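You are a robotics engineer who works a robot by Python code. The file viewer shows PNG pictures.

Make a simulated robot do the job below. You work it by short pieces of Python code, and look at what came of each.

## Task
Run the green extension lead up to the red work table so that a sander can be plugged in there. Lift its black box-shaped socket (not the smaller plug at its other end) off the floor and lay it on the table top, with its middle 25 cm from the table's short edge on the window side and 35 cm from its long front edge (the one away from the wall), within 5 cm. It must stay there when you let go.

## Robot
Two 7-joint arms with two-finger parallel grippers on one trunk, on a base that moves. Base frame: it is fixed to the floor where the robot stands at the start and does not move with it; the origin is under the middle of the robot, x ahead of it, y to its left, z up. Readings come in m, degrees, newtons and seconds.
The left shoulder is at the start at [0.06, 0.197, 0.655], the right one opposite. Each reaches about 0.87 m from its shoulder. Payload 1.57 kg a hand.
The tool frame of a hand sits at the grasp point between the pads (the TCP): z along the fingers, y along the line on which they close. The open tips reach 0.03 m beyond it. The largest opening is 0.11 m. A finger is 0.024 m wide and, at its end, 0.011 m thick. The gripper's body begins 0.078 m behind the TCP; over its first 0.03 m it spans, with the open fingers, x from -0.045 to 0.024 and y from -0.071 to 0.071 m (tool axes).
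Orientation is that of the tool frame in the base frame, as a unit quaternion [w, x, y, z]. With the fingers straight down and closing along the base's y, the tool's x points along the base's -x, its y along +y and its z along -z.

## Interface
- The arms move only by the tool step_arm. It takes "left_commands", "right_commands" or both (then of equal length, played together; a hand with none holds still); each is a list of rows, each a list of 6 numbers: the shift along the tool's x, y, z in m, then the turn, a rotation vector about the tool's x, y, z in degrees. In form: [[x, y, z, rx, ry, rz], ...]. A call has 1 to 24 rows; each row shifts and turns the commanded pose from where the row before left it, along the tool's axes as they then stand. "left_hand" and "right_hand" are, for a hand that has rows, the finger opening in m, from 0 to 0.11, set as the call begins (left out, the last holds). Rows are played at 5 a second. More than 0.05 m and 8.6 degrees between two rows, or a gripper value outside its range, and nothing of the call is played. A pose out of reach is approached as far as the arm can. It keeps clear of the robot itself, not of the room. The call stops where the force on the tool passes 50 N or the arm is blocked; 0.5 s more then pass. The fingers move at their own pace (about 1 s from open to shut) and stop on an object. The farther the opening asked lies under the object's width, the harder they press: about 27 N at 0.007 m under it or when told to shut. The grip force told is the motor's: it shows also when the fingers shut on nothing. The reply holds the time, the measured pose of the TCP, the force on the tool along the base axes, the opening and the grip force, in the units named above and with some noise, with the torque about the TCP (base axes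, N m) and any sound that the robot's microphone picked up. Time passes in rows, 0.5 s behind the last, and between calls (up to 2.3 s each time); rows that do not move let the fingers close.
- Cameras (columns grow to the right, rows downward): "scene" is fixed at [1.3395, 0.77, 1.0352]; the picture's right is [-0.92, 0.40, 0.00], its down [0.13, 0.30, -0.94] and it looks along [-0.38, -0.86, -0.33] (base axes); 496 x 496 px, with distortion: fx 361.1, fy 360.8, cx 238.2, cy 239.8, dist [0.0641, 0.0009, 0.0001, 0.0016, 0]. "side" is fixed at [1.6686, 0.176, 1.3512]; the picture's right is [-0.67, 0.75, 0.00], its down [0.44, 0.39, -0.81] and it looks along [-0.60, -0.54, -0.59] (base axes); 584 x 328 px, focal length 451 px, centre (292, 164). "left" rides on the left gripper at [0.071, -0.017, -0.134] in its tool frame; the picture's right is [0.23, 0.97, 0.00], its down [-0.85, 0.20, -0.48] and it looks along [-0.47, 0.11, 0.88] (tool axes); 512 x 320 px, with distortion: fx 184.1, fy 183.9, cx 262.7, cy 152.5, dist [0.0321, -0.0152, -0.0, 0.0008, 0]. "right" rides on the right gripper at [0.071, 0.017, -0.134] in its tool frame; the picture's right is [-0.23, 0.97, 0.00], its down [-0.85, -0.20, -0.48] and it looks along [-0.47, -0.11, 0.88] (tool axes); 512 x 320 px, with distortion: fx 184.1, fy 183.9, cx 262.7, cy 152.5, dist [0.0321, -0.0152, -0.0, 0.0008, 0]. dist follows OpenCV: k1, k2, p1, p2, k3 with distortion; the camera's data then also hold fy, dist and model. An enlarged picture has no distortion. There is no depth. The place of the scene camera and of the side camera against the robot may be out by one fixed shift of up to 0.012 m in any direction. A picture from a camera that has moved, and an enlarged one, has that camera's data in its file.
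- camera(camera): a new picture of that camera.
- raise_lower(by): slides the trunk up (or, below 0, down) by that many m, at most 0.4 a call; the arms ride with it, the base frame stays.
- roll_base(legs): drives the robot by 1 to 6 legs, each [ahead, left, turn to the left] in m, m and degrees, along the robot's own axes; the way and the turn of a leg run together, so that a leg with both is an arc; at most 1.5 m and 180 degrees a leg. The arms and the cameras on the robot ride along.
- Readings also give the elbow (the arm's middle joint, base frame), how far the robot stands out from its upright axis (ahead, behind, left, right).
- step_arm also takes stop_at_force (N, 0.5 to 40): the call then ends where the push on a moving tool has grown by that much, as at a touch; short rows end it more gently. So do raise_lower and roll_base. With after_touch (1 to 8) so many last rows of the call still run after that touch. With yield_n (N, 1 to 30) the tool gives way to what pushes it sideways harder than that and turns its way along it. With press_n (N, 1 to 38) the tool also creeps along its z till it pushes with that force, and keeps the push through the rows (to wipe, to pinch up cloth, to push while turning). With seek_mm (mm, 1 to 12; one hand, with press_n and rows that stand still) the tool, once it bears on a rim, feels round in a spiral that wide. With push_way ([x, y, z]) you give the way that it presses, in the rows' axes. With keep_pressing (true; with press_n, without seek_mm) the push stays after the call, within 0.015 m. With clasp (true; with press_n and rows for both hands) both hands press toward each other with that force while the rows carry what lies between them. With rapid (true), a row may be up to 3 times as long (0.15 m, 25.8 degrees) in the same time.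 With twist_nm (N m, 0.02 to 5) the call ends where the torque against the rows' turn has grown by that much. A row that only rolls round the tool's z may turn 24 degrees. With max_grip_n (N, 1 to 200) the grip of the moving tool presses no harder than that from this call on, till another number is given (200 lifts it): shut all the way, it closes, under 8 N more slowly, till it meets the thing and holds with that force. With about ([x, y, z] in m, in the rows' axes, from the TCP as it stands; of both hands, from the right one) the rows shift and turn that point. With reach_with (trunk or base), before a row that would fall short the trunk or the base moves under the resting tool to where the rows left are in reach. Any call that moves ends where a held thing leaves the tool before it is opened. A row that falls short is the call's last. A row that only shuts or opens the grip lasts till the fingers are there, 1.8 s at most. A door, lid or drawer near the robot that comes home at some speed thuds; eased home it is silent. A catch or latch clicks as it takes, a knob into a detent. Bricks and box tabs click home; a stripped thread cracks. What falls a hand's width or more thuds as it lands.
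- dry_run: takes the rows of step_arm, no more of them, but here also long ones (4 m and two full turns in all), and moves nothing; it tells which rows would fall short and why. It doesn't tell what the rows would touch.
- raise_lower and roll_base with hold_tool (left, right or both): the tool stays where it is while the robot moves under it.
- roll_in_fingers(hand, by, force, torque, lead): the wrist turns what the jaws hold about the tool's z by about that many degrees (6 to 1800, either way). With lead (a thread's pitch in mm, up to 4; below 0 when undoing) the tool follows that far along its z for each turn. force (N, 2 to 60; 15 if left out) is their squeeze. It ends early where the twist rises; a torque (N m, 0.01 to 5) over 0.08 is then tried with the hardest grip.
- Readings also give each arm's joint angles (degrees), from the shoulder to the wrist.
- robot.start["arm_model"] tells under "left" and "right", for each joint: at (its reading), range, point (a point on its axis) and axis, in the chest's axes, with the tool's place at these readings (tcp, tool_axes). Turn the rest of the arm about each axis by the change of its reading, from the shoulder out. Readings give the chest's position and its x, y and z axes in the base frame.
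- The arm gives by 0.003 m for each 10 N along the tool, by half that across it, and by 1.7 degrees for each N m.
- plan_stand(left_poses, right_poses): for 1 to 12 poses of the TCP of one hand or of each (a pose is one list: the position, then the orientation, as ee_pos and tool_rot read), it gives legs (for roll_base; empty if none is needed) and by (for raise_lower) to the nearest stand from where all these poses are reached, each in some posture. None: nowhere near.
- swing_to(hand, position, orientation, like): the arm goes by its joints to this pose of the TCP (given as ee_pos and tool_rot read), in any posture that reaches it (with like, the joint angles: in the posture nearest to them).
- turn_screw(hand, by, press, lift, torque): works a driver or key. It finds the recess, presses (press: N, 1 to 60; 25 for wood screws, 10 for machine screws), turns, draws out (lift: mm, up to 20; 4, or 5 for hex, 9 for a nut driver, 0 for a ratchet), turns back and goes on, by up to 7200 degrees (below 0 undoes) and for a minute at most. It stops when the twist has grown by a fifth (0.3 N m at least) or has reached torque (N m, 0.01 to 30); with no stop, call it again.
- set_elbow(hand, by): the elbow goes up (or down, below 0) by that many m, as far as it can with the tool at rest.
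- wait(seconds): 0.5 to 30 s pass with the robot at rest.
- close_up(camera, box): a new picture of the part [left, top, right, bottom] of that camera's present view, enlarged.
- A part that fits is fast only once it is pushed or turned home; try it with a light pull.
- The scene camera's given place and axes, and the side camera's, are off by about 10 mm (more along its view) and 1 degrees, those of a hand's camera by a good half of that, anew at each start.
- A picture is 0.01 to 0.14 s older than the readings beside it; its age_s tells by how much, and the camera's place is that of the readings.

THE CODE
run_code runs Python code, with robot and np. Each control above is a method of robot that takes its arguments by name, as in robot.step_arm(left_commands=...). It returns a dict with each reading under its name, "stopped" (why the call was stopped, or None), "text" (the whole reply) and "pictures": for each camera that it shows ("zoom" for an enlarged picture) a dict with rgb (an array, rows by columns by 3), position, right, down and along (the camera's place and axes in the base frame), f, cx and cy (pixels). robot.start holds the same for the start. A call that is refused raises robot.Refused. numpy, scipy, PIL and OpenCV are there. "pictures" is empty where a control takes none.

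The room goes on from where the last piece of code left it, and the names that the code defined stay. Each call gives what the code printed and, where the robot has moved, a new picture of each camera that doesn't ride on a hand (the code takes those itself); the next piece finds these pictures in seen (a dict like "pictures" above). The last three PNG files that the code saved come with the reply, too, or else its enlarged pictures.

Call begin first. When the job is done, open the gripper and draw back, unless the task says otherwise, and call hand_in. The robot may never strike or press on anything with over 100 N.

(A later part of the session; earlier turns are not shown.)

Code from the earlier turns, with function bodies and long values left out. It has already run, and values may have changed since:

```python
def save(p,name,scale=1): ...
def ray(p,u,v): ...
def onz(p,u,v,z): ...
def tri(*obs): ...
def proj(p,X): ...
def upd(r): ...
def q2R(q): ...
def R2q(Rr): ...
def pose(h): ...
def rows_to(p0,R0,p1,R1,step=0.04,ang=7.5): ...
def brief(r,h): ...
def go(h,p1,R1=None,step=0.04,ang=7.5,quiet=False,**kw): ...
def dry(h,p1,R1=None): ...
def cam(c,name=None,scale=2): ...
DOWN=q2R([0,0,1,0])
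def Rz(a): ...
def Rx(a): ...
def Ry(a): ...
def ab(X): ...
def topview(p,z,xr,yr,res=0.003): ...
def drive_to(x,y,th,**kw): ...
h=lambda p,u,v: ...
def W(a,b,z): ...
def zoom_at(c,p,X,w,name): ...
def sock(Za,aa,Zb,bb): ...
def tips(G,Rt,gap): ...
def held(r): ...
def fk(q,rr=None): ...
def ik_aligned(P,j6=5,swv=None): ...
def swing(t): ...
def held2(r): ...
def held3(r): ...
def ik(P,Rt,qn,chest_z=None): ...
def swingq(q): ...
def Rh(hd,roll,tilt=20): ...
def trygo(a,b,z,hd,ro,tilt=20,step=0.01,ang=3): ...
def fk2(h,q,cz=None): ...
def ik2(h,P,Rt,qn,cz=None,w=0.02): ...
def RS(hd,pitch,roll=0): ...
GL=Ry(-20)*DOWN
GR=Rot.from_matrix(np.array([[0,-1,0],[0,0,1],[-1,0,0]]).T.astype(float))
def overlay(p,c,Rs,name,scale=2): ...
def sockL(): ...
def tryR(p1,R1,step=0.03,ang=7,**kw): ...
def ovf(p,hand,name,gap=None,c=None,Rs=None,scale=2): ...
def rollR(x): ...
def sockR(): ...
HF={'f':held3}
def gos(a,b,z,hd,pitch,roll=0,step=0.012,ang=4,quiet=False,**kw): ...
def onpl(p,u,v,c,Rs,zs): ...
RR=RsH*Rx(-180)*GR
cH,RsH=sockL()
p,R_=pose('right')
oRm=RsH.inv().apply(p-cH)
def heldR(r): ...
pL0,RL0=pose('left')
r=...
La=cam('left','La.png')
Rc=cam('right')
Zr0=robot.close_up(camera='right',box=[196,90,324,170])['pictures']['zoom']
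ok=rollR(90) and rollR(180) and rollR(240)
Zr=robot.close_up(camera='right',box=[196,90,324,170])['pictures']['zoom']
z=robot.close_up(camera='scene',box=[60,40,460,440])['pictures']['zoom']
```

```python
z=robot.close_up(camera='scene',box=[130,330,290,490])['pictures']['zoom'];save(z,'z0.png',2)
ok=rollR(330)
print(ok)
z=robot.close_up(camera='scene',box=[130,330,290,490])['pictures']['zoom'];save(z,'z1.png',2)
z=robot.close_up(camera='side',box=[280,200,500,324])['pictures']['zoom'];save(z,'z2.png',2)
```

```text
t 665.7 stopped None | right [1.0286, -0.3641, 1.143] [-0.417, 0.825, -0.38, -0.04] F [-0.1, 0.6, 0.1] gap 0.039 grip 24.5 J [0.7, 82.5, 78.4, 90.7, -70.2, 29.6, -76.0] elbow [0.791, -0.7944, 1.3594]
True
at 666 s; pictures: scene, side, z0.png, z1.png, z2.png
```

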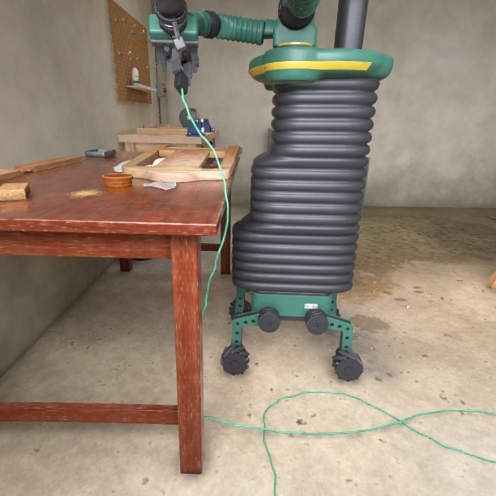

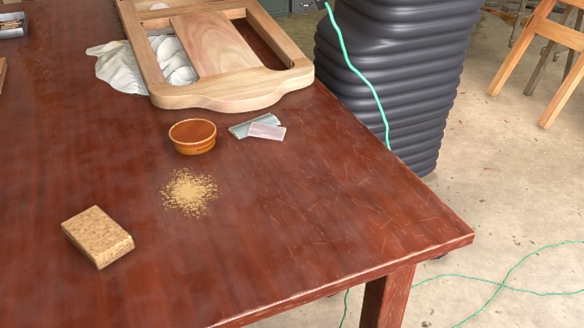

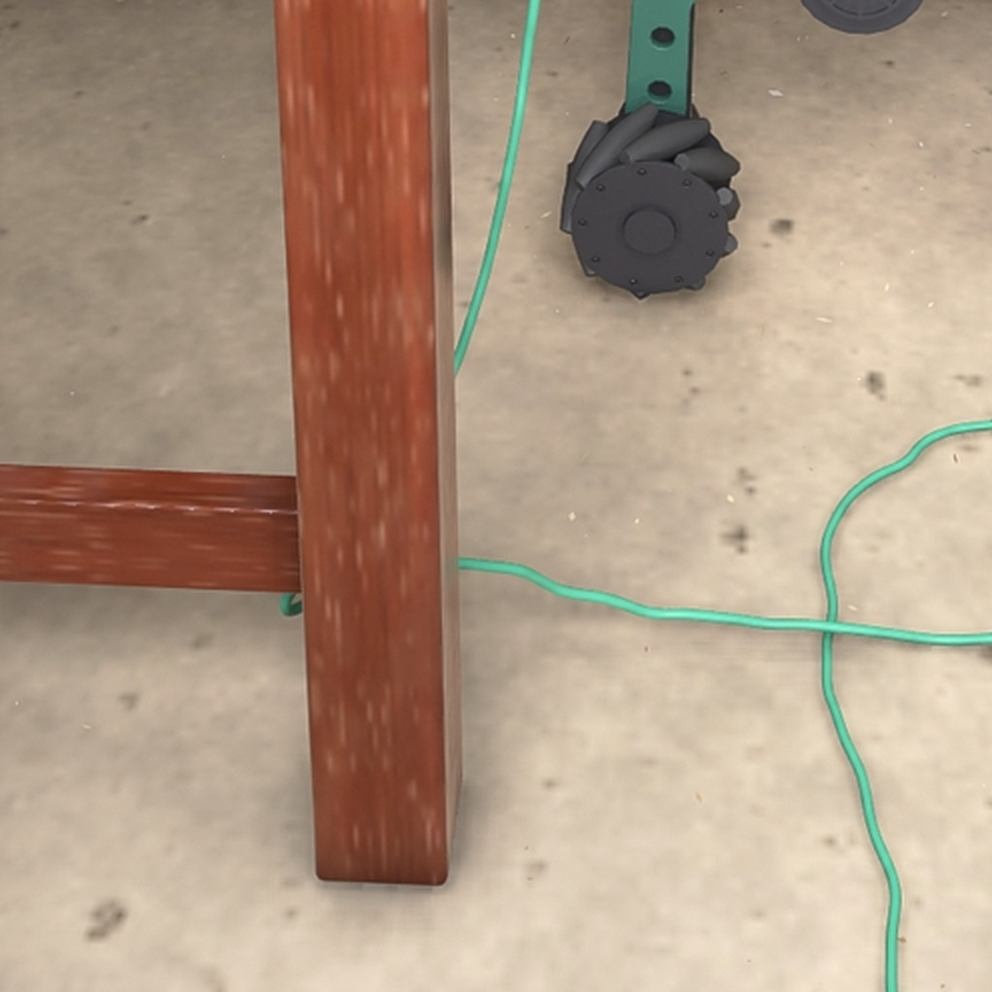

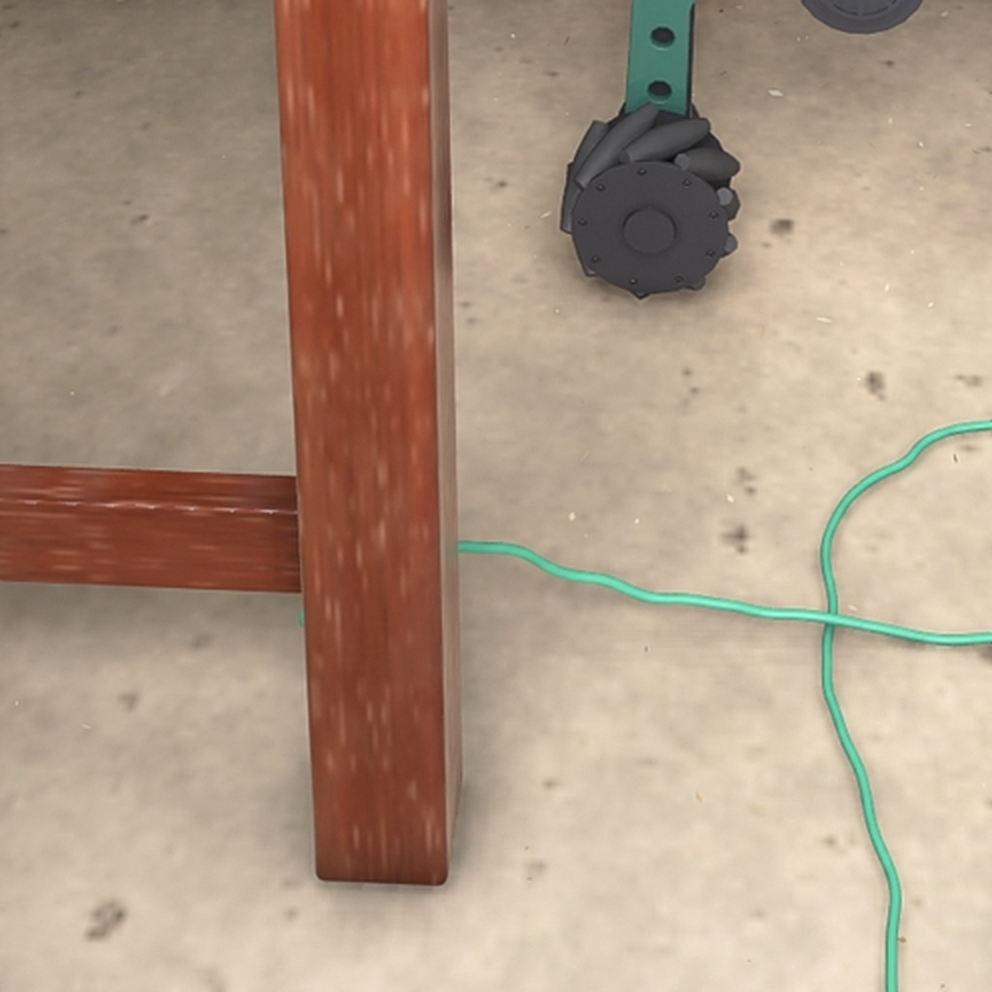

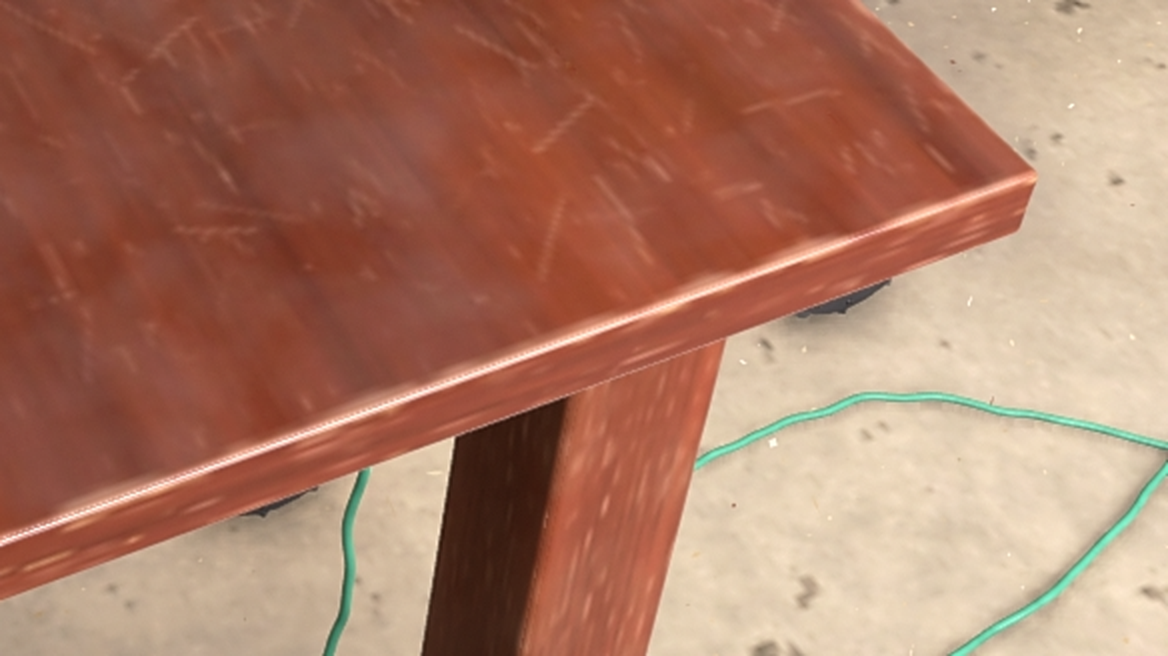

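```python
ok=rollR(345)
r=upd(robot.wait(seconds=3))
ok=ok and rollR(260) and rollR(175) and rollR(90)
print(ok)
Zr=robot.close_up(camera='right',box=[196,90,324,170])['pictures']['zoom'];save(Zr,'Zr.png',2)
La=cam('left');
p,R_=pose('right');RsH=R_*(Rx(-90)*GR).inv();cH=p-RsH.apply([0.0363,0,0]);print(ab(cH),cH[2],RsH.as_euler('ZYX',degrees=True))
Za=zoom_at('left',La,cH,150,'Za.png');ovf(Za,['right','left'],'Za.png',c=cH,Rs=RsH)
z=robot.close_up(camera='scene',box=[60,40,460,440])['pictures']['zoom'];save(z,'z1.png',2)
```

```text
t 666.7 stopped None | right [1.0266, -0.3643, 1.1437] [-0.418, 0.867, -0.271, 0.02] F [0.1, -0.4, -0.7] gap 0.039 grip 24.4 J [0.9, 82.9, 79.0, 91.5, -73.2, 29.9, -88.3] elbow [0.7914, -0.7956, 1.3608]
t 673.2 stopped None | right [1.0283, -0.3645, 1.1433] [0.317, -0.456, 0.786, 0.272] F [-0.5, -0.3, 0.3] gap 0.0389 grip 24.6 J [-2.1, 73.5, 68.4, 90.4, -50.3, 21.5, -17.3] elbow [0.7889, -0.7798, 1.4023]
t 676.7 stopped None | right [1.028, -0.3644, 1.1437] [0.054, 0.194, 0.888, 0.414] F [-0.8, 1.1, 0.5] gap 0.0388 grip 24.1 J [-7.4, 63.8, 56.0, 90.8, -14.0, 15.5, 40.4] elbow [0.7811, -0.7512, 1.4445]
t 680.5 stopped None | right [1.0281, -0.3648, 1.1431] [-0.241, 0.74, 0.525, 0.344] F [-0.4, -0.1, -0.5] gap 0.0388 grip 23.7 J [-12.9, 58.0, 45.4, 91.0, 23.4, 15.8, 94.2] elbow [0.7744, -0.7236, 1.4681]
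True
[0.3769 0.1302] 1.1196124610610598 [-109.6315  -40.3188    0.3398]
at 681 s; pictures: scene, side, Zr.png, Za.png, z1.png
```

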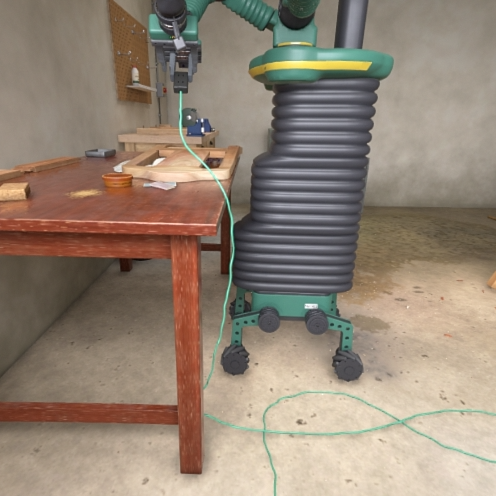

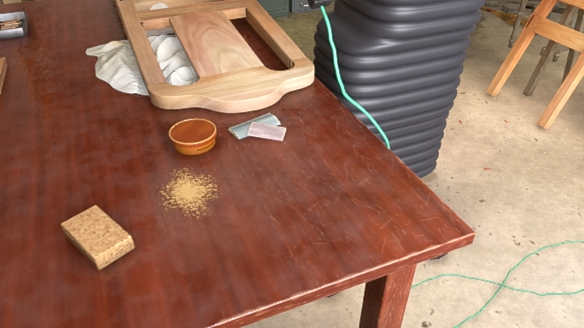

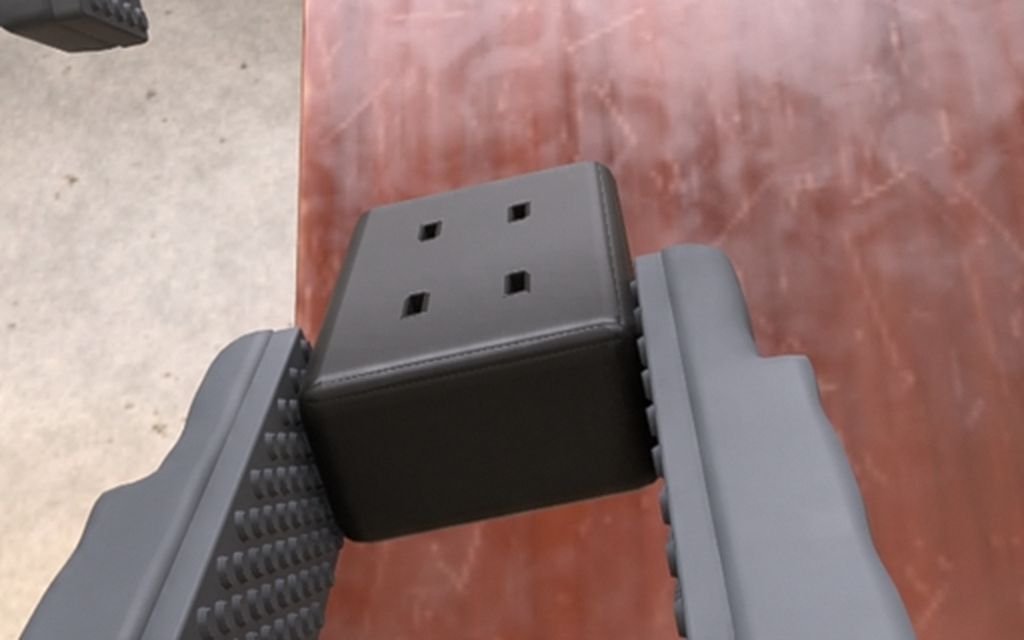

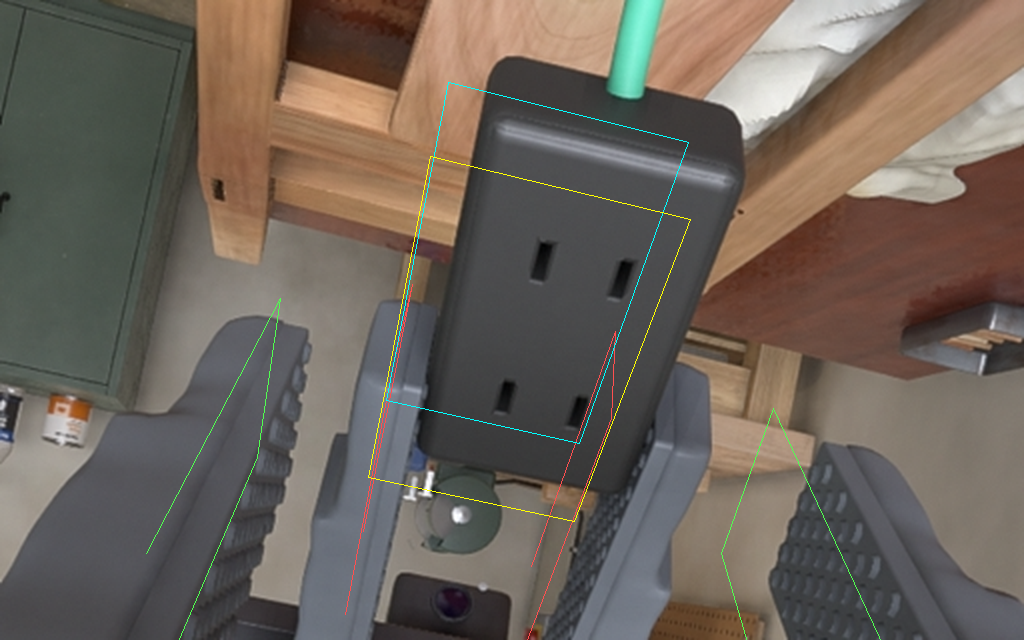

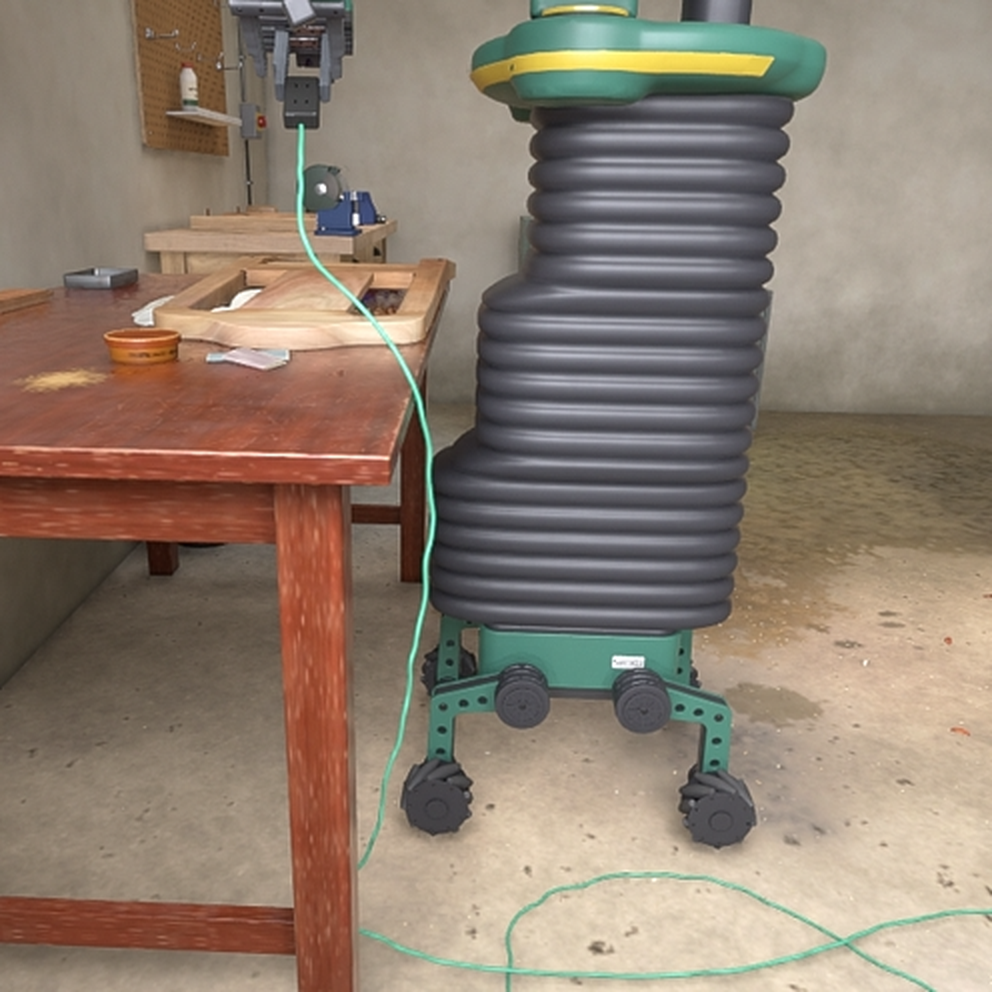

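```python
ps=robot.start['pictures'];print(ps.keys())
save(ps['scene'],'s0.png',2);save(ps['side'],'s1.png',2)
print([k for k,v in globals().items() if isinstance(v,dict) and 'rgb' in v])
```

```text
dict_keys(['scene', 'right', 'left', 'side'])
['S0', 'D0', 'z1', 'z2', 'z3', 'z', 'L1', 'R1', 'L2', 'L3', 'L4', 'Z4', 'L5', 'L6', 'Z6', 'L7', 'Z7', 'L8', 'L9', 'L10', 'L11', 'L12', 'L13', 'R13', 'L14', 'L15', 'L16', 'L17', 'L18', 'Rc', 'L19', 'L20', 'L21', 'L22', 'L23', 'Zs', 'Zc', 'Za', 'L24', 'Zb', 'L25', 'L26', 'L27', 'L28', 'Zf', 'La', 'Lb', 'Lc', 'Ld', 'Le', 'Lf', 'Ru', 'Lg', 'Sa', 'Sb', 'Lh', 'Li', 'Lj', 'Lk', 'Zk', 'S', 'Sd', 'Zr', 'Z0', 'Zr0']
at 681 s; pictures: s0.png, s1.png
```

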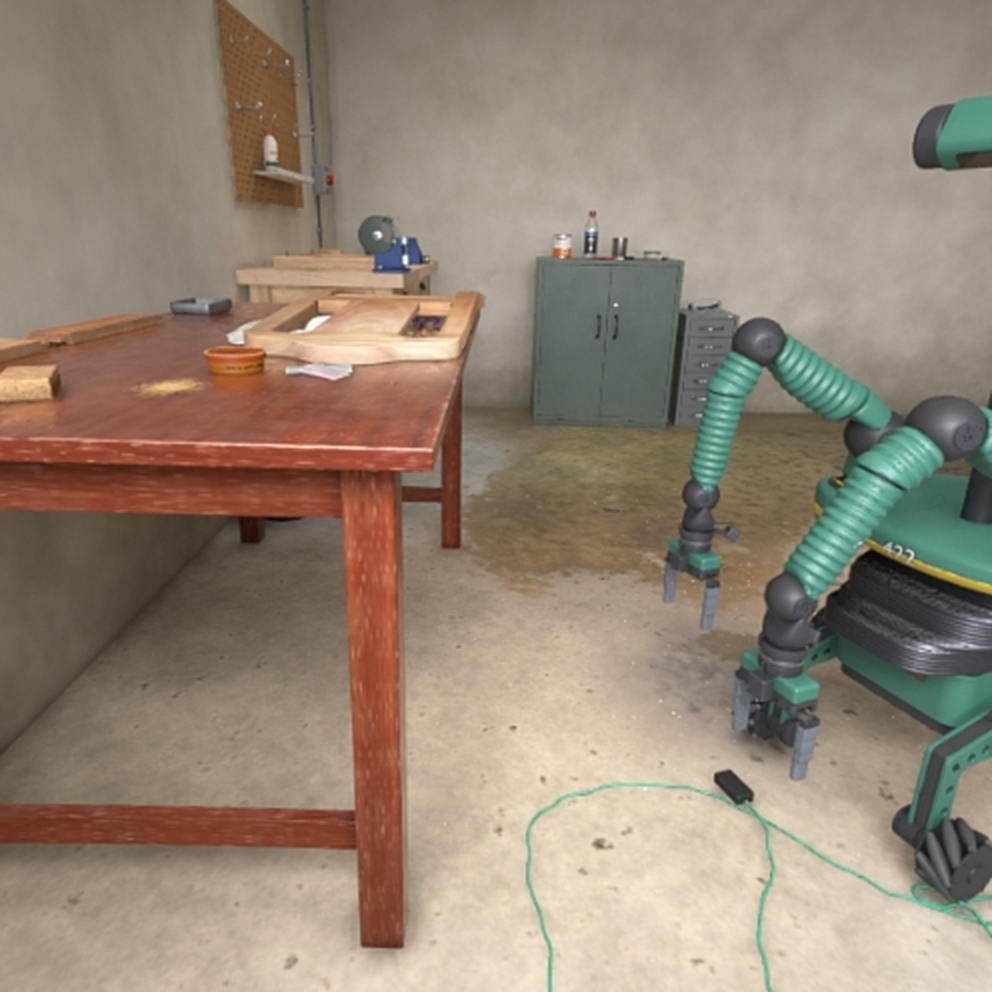

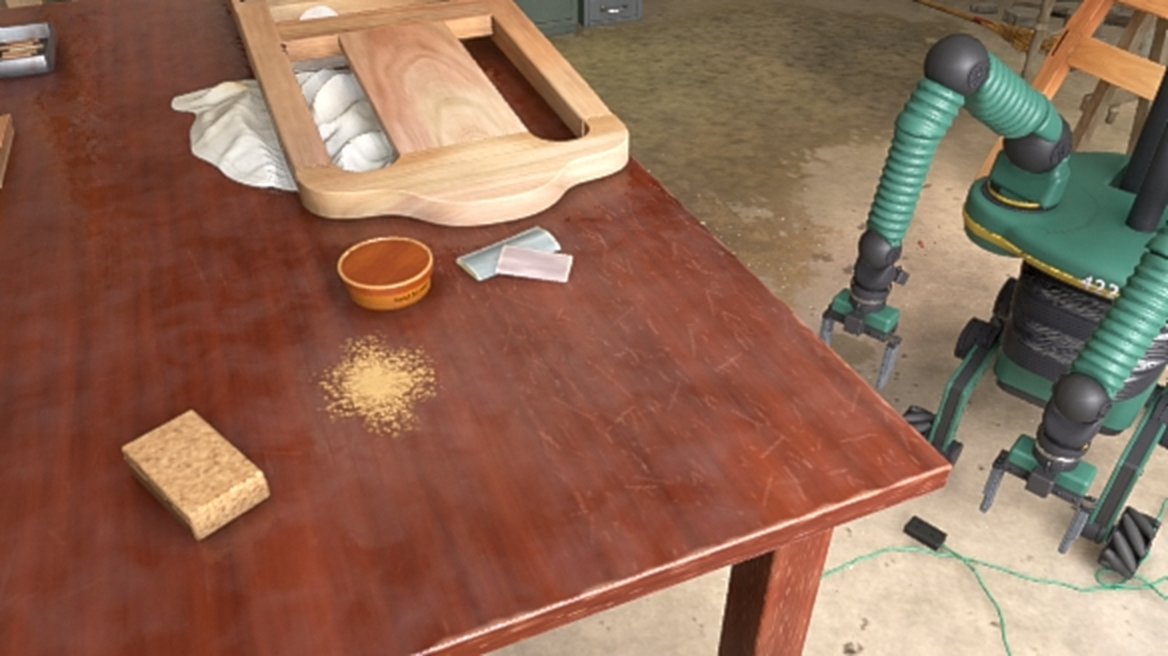

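```python
Q=[onpl(Za,u/2,v/2,cH,RsH,0.011) for u,v in [(543,261),(622,279),(505,397),(579,413)]]
print(np.round(Q,4),np.mean(Q,0))
p,R_=pose('right');RsH=R_*(Rx(-90)*GR).inv();cH=p-RsH.apply([0.0405,0,0])
oL=np.array([-0.015,0,0.0245])
r=go('left',cH+RsH.apply(oL+[0,0,0.02]),RsH*GL,step=0.008,left_hand=0.056)
r=go('left',cH+RsH.apply(oL),RsH*GL,step=0.005,stop_at_force=4)
c2,R2=sockL();print(RsH.inv().apply(c2-cH),(RsH.inv()*R2).as_rotvec(degrees=True))
Rc=cam('right');Zr=zoom_at('right',Rc,cH+RsH.apply([0.02,0,0]),170,'Zr.png')
La=cam('left');Za=zoom_at('left',La,cH+RsH.apply([0.0,0,0]),170,'Za.png');ovf(Za,['right','left'],'Za.png',c=cH,Rs=RsH)
```

```text
[[-0.0216  0.0003  0.011 ]
 [-0.0217  0.0131  0.011 ]
 [ 0.0078  0.0005  0.011 ]
 [ 0.0077  0.0138  0.011 ]] [-0.0069  0.0069  0.011 ]
t 682.1 stopped None | left [1.0522, -0.2967, 1.1405] [0.294, 0.703, 0.5, -0.411] F [0.3, 0.6, 0.3] gap 0.0566 grip 0.0 J [95.5, 91.0, 80.3, 84.7, -29.8, 88.4, -100.7] elbow [0.8149, -0.0531, 1.3156]
t 683.5 stopped None | left [1.0473, -0.3116, 1.1262] [0.294, 0.708, 0.496, -0.408] F [0.8, 0.0, 0.0] gap 0.0566 grip 0.1 J [95.7, 92.9, 79.9, 87.3, -32.0, 85.9, -100.3] elbow [0.8137, -0.0542, 1.3041]
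[ 0.0015  0.0003 -0.0008] [ 0.1941 -0.057  -0.395 ]
at 684 s; pictures: scene, side, Zr.png, Za.png
```

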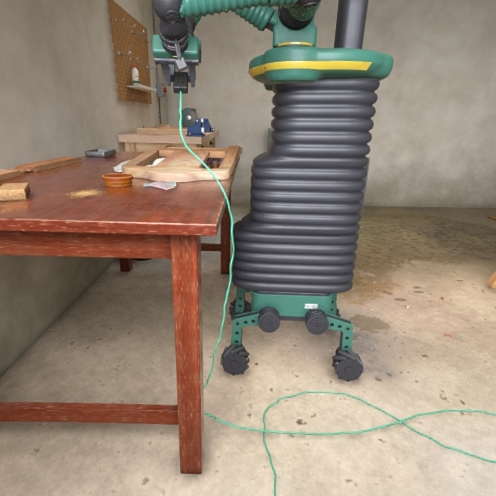

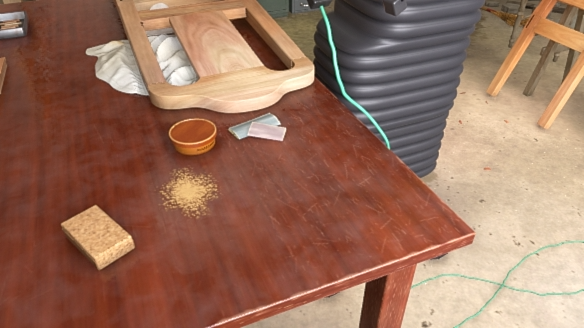

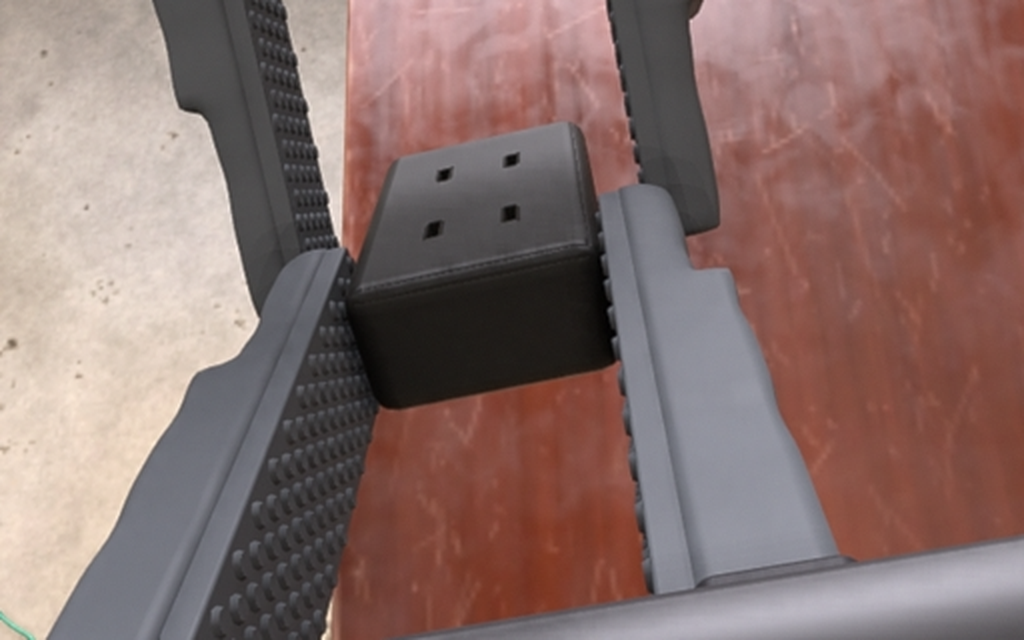

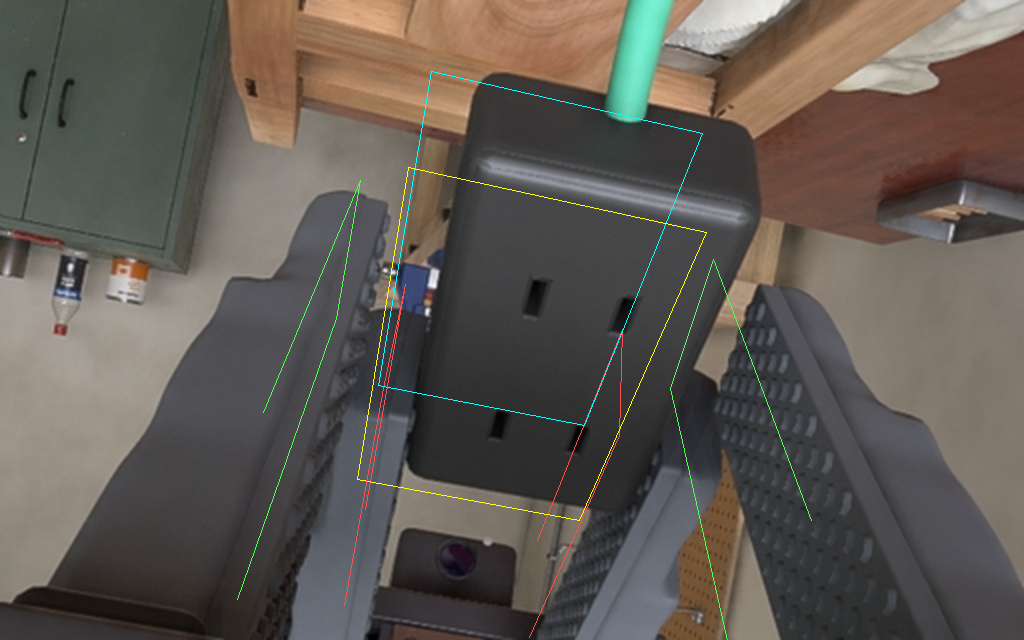

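```python
HF['f']=held
r=upd(robot.step_arm(left_commands=[[0]*6]*6,left_hand=0.0));brief(r,'left');brief(r,'right')
La=cam('left');Za=zoom_at('left',La,cH+RsH.apply([0.0,0,0]),170,'Za.png')
if held(r):
    p,R_=pose('right');RsH=R_*(Rx(-90)*GR).inv();cH=p-RsH.apply([0.0415,0,0])
    p,R_=pose('left');oL=RsH.inv().apply(p-cH);print('oL',oL,(RsH.inv()*R_*GL.inv()).as_rotvec(degrees=True));oL[1]=0
    r=upd(robot.step_arm(right_commands=[[0]*6]*3,right_hand=0.046));brief(r,'left')
    if held(r):
        pR,RRc=pose('right')
        r=go('right',pR+RRc.apply([0,0,-0.05]),RRc,step=0.01)
        r=go('right',pR+RRc.apply([0,0,-0.16]),RRc,step=0.03);brief(r,'left')
La=cam('left');Zb=zoom_at('left',La,cH+RsH.apply([0.0,0,0]),170,'Zb.png')
```

```text
t 685.3 stopped None | left [1.0484, -0.3114, 1.1262] [0.292, 0.709, 0.497, -0.406] F [-0.7, -0.5, -0.5] gap 0.0391 grip 27.1 J [95.6, 92.6, 80.0, 87.4, -32.1, 85.8, -100.1] elbow [0.8124, -0.0572, 1.3052]
t 685.3 stopped None | right [1.0289, -0.3652, 1.1419] [-0.24, 0.741, 0.525, 0.344] F [-0.7, 0.8, -0.5] gap 0.0388 grip 24.0 J [-12.8, 58.0, 45.5, 91.0, 23.4, 15.8, 94.1] elbow [0.7744, -0.7236, 1.4681]
oL [-0.0122  0.0003  0.0251] [ 0.1648  0.3993 -0.2468]
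t 686.3 stopped None | left [1.0484, -0.3113, 1.1261] [0.291, 0.709, 0.497, -0.407] F [-0.9, 0.2, 0.2] gap 0.0391 grip 27.1 J [95.6, 92.6, 79.9, 87.3, -32.1, 85.9, -100.1] elbow [0.8124, -0.0572, 1.3052]
t 687.9 stopped None | right [1.0176, -0.4012, 1.1747] [-0.241, 0.74, 0.525, 0.343] F [-0.6, -0.1, 0.2] gap 0.0462 grip 0.1 J [-5.7, 51.9, 48.2, 97.1, 24.7, 18.5, 93.3] elbow [0.7508, -0.7509, 1.4992]
t 689.1 stopped None | right [0.9869, -0.4795, 1.2473] [-0.24, 0.741, 0.525, 0.344] F [-0.7, 0.0, 0.2] gap 0.0462 grip 0.1 J [13.0, 39.9, 57.5, 106.0, 24.8, 28.2, 93.8] elbow [0.6857, -0.7974, 1.5505]
t 689.1 stopped None | left [1.0471, -0.312, 1.1251] [0.291, 0.709, 0.497, -0.407] F [-0.1, 0.3, -0.3] gap 0.0391 grip 26.7 J [95.6, 92.5, 80.0, 87.2, -32.0, 86.1, -100.1] elbow [0.8143, -0.0518, 1.3054]
at 689 s; pictures: scene, side, Za.png, Zb.png
```

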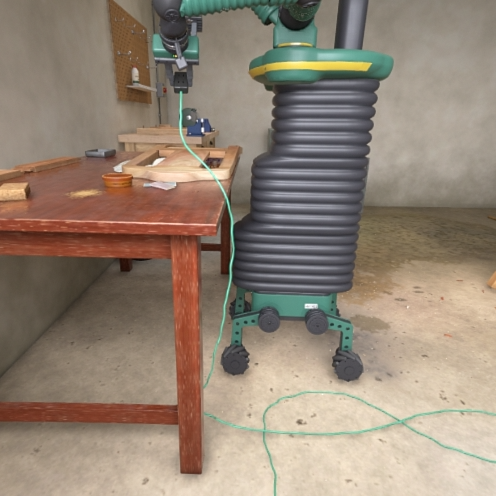

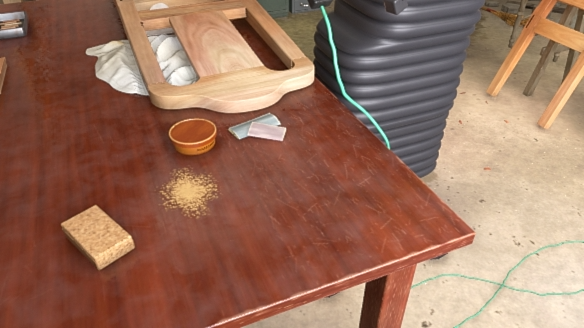

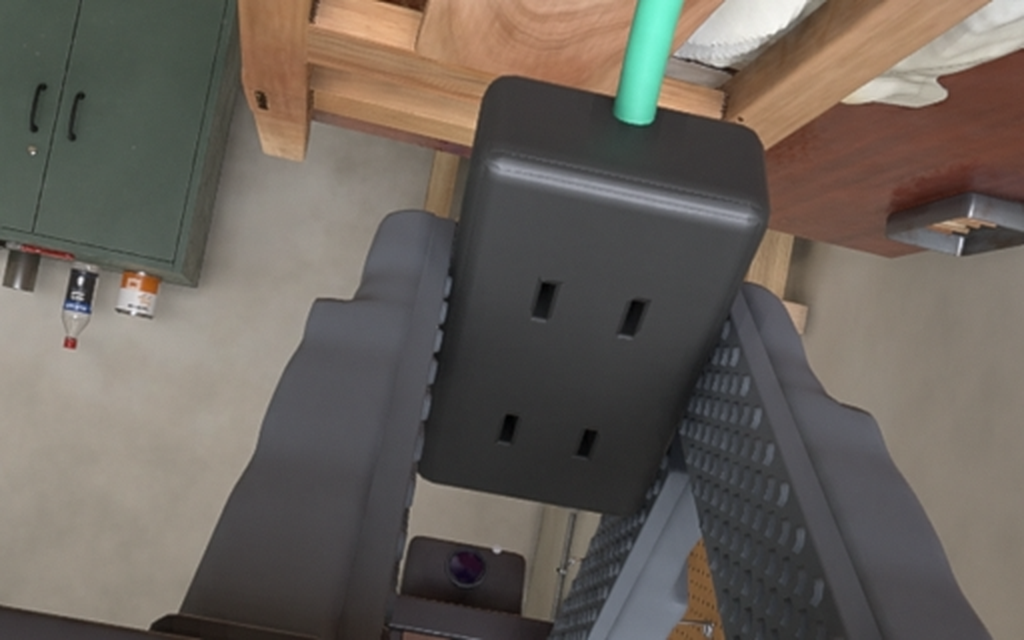

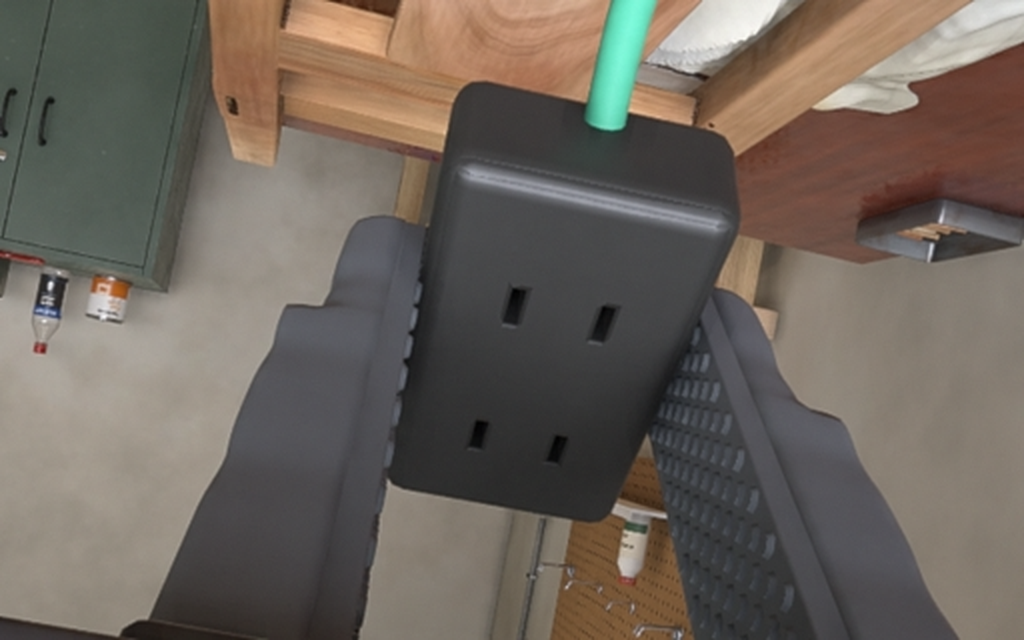

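```python
ok=tryR(W(0.88,0.20,1.20),Rz(-10)*DOWN)
ok=ok and gos(0.30,0.08,1.14,-80,30)
ok=ok and gos(0.22,0.04,1.15,-55,25)
if ok:
    r=upd(robot.raise_lower(by=0.12));brief(r,'left');print(r['chest position'],held(r))
c,R_=sockL();print(ab(c),c[2])
z=robot.close_up(camera='scene',box=[60,0,496,436])['pictures']['zoom'];save(z,'z1.png',2)
La=cam('left','La.png')
```

```text
t 692.9 stopped None | right [0.889, -0.826, 1.1983] [-0.002, 0.087, 0.996, 0.002] F [-0.4, -0.5, 0.4] gap 0.0462 grip 0.1 J [36.8, 31.3, 54.9, 106.5, -29.8, 58.1, 14.6] elbow [0.6058, -0.8324, 1.5802]
t 695.0 stopped None | left [1.0187, -0.2244, 1.1562] [0.326, 0.58, 0.695, -0.272] F [-0.2, 0.9, -0.9] gap 0.0391 grip 26.8 J [121.3, 81.0, 81.1, 107.0, -32.5, 67.2, -85.5] elbow [0.6783, -0.0246, 1.3719]
t 697.2 stopped None | left [1.0097, -0.1419, 1.1695] [0.339, 0.428, 0.819, -0.177] F [0.0, -0.3, -1.2] gap 0.0391 grip 27.0 J [129.5, 56.2, 66.6, 111.5, -7.5, 49.9, -96.0] elbow [0.6411, -0.0665, 1.4864]
t 699.3 stopped None | left [1.0106, -0.1429, 1.2868] [0.339, 0.429, 0.818, -0.178] F [0.3, 0.3, -0.2] gap 0.0391 grip 27.1 J [129.3, 55.8, 66.2, 111.5, -6.9, 49.8, -96.5] elbow [0.6404, -0.069, 1.6077]
[0.5348, -0.4822, 1.444] True
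[0.2216 0.0422] 1.2691963828335895
at 700 s; pictures: scene, side, z1.png, La.png
```

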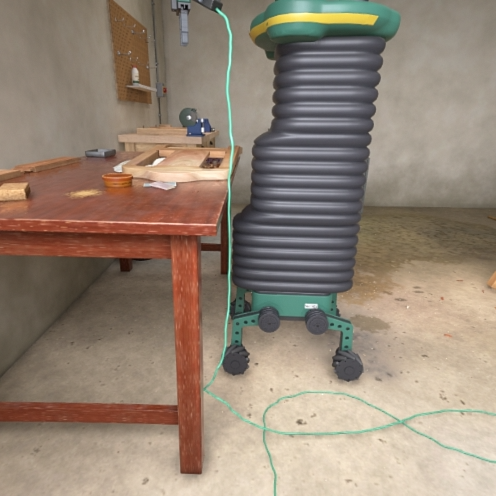

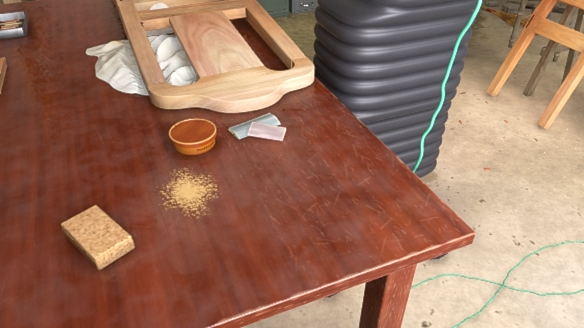

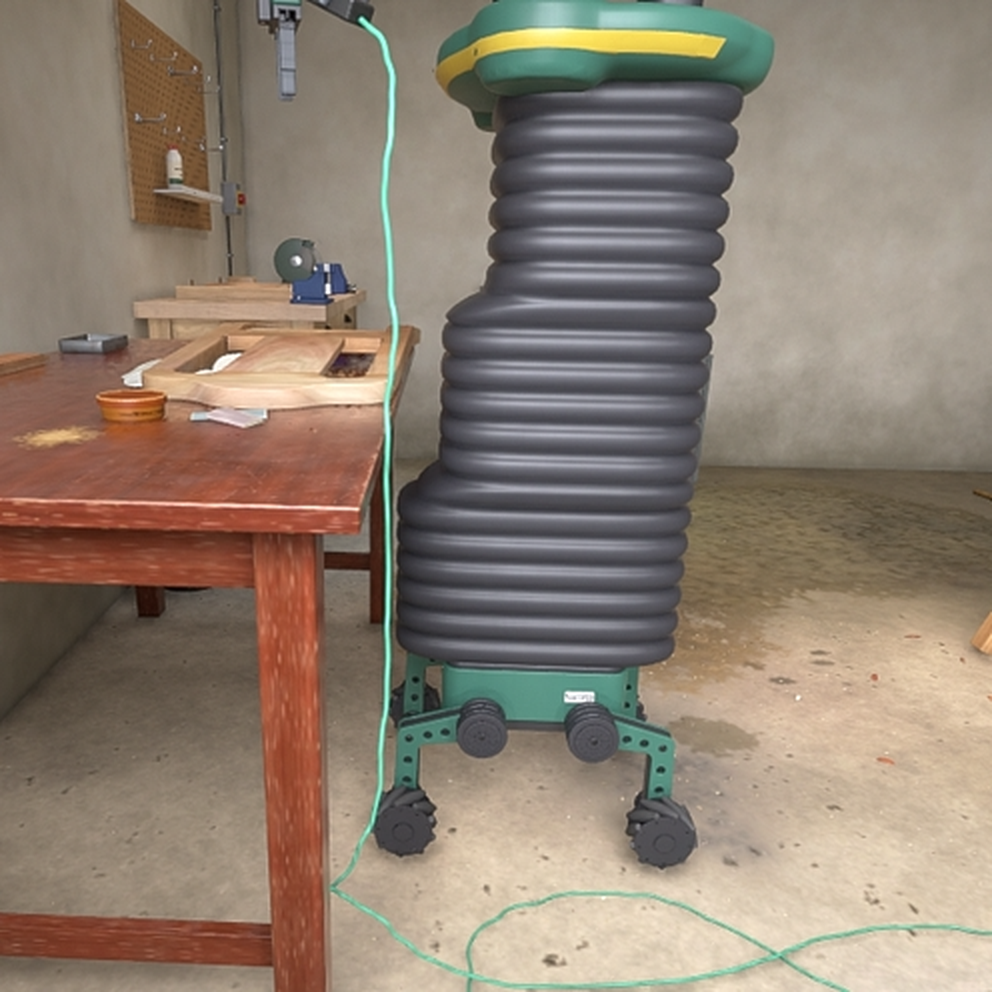

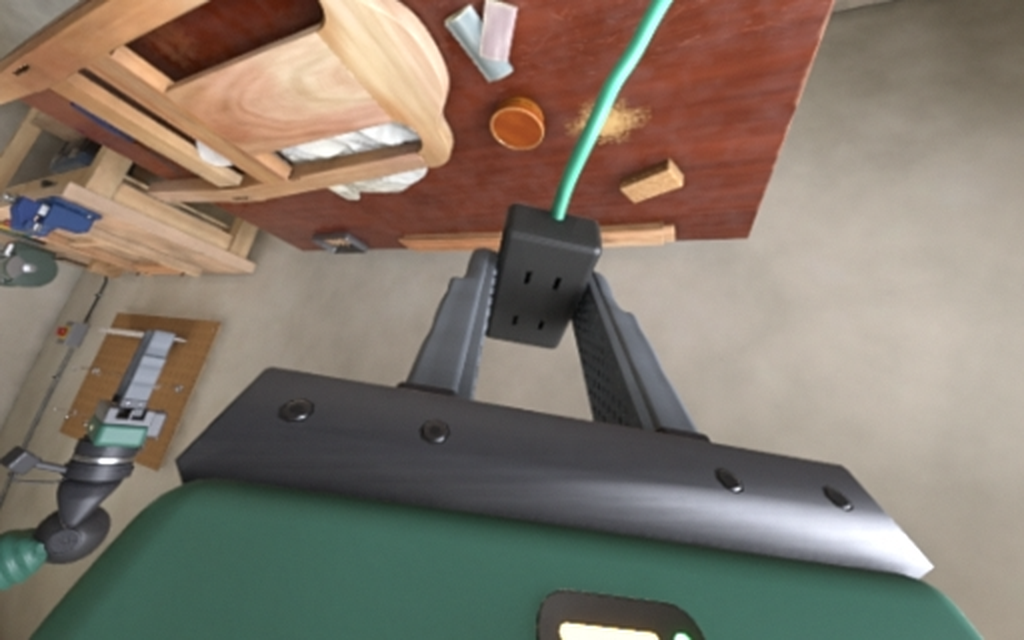

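```python
ok=gos(0.12,0.0,1.27,-15,25)
ok=ok and gos(-0.02,0.0,1.27,10,25)
ok=ok and gos(-0.13,0.05,1.27,20,25)
print(ok)
z=robot.close_up(camera='scene',box=[60,60,496,496])['pictures']['zoom'];save(z,'z1.png',2)
La=cam('left','La.png')
```

```text
t 702.4 stopped None | left [1.0061, -0.0431, 1.2894] [0.379, 0.119, 0.916, -0.05] F [-0.9, 0.7, -1.5] gap 0.0391 grip 26.7 J [129.6, 37.3, 48.0, 120.2, 38.4, 28.7, -112.8] elbow [0.6497, -0.1247, 1.681]
t 705.4 stopped None | left [1.0648, 0.072, 1.2873] [0.383, -0.081, 0.92, 0.034] F [-0.2, -0.5, -1.3] gap 0.0391 grip 26.9 J [111.8, 40.3, 33.9, 105.3, 54.0, 17.5, -103.3] elbow [0.7091, -0.11, 1.6634]
t 708.0 stopped None | left [1.1585, 0.1477, 1.2902] [0.378, -0.161, 0.909, 0.068] F [0.0, -0.5, -0.5] gap 0.0391 grip 27.7 J [86.3, 49.7, 12.5, 78.1, 46.7, 20.4, -75.1] elbow [0.807, -0.1105, 1.6206]
True
at 708 s; pictures: scene, side, z1.png, La.png
```

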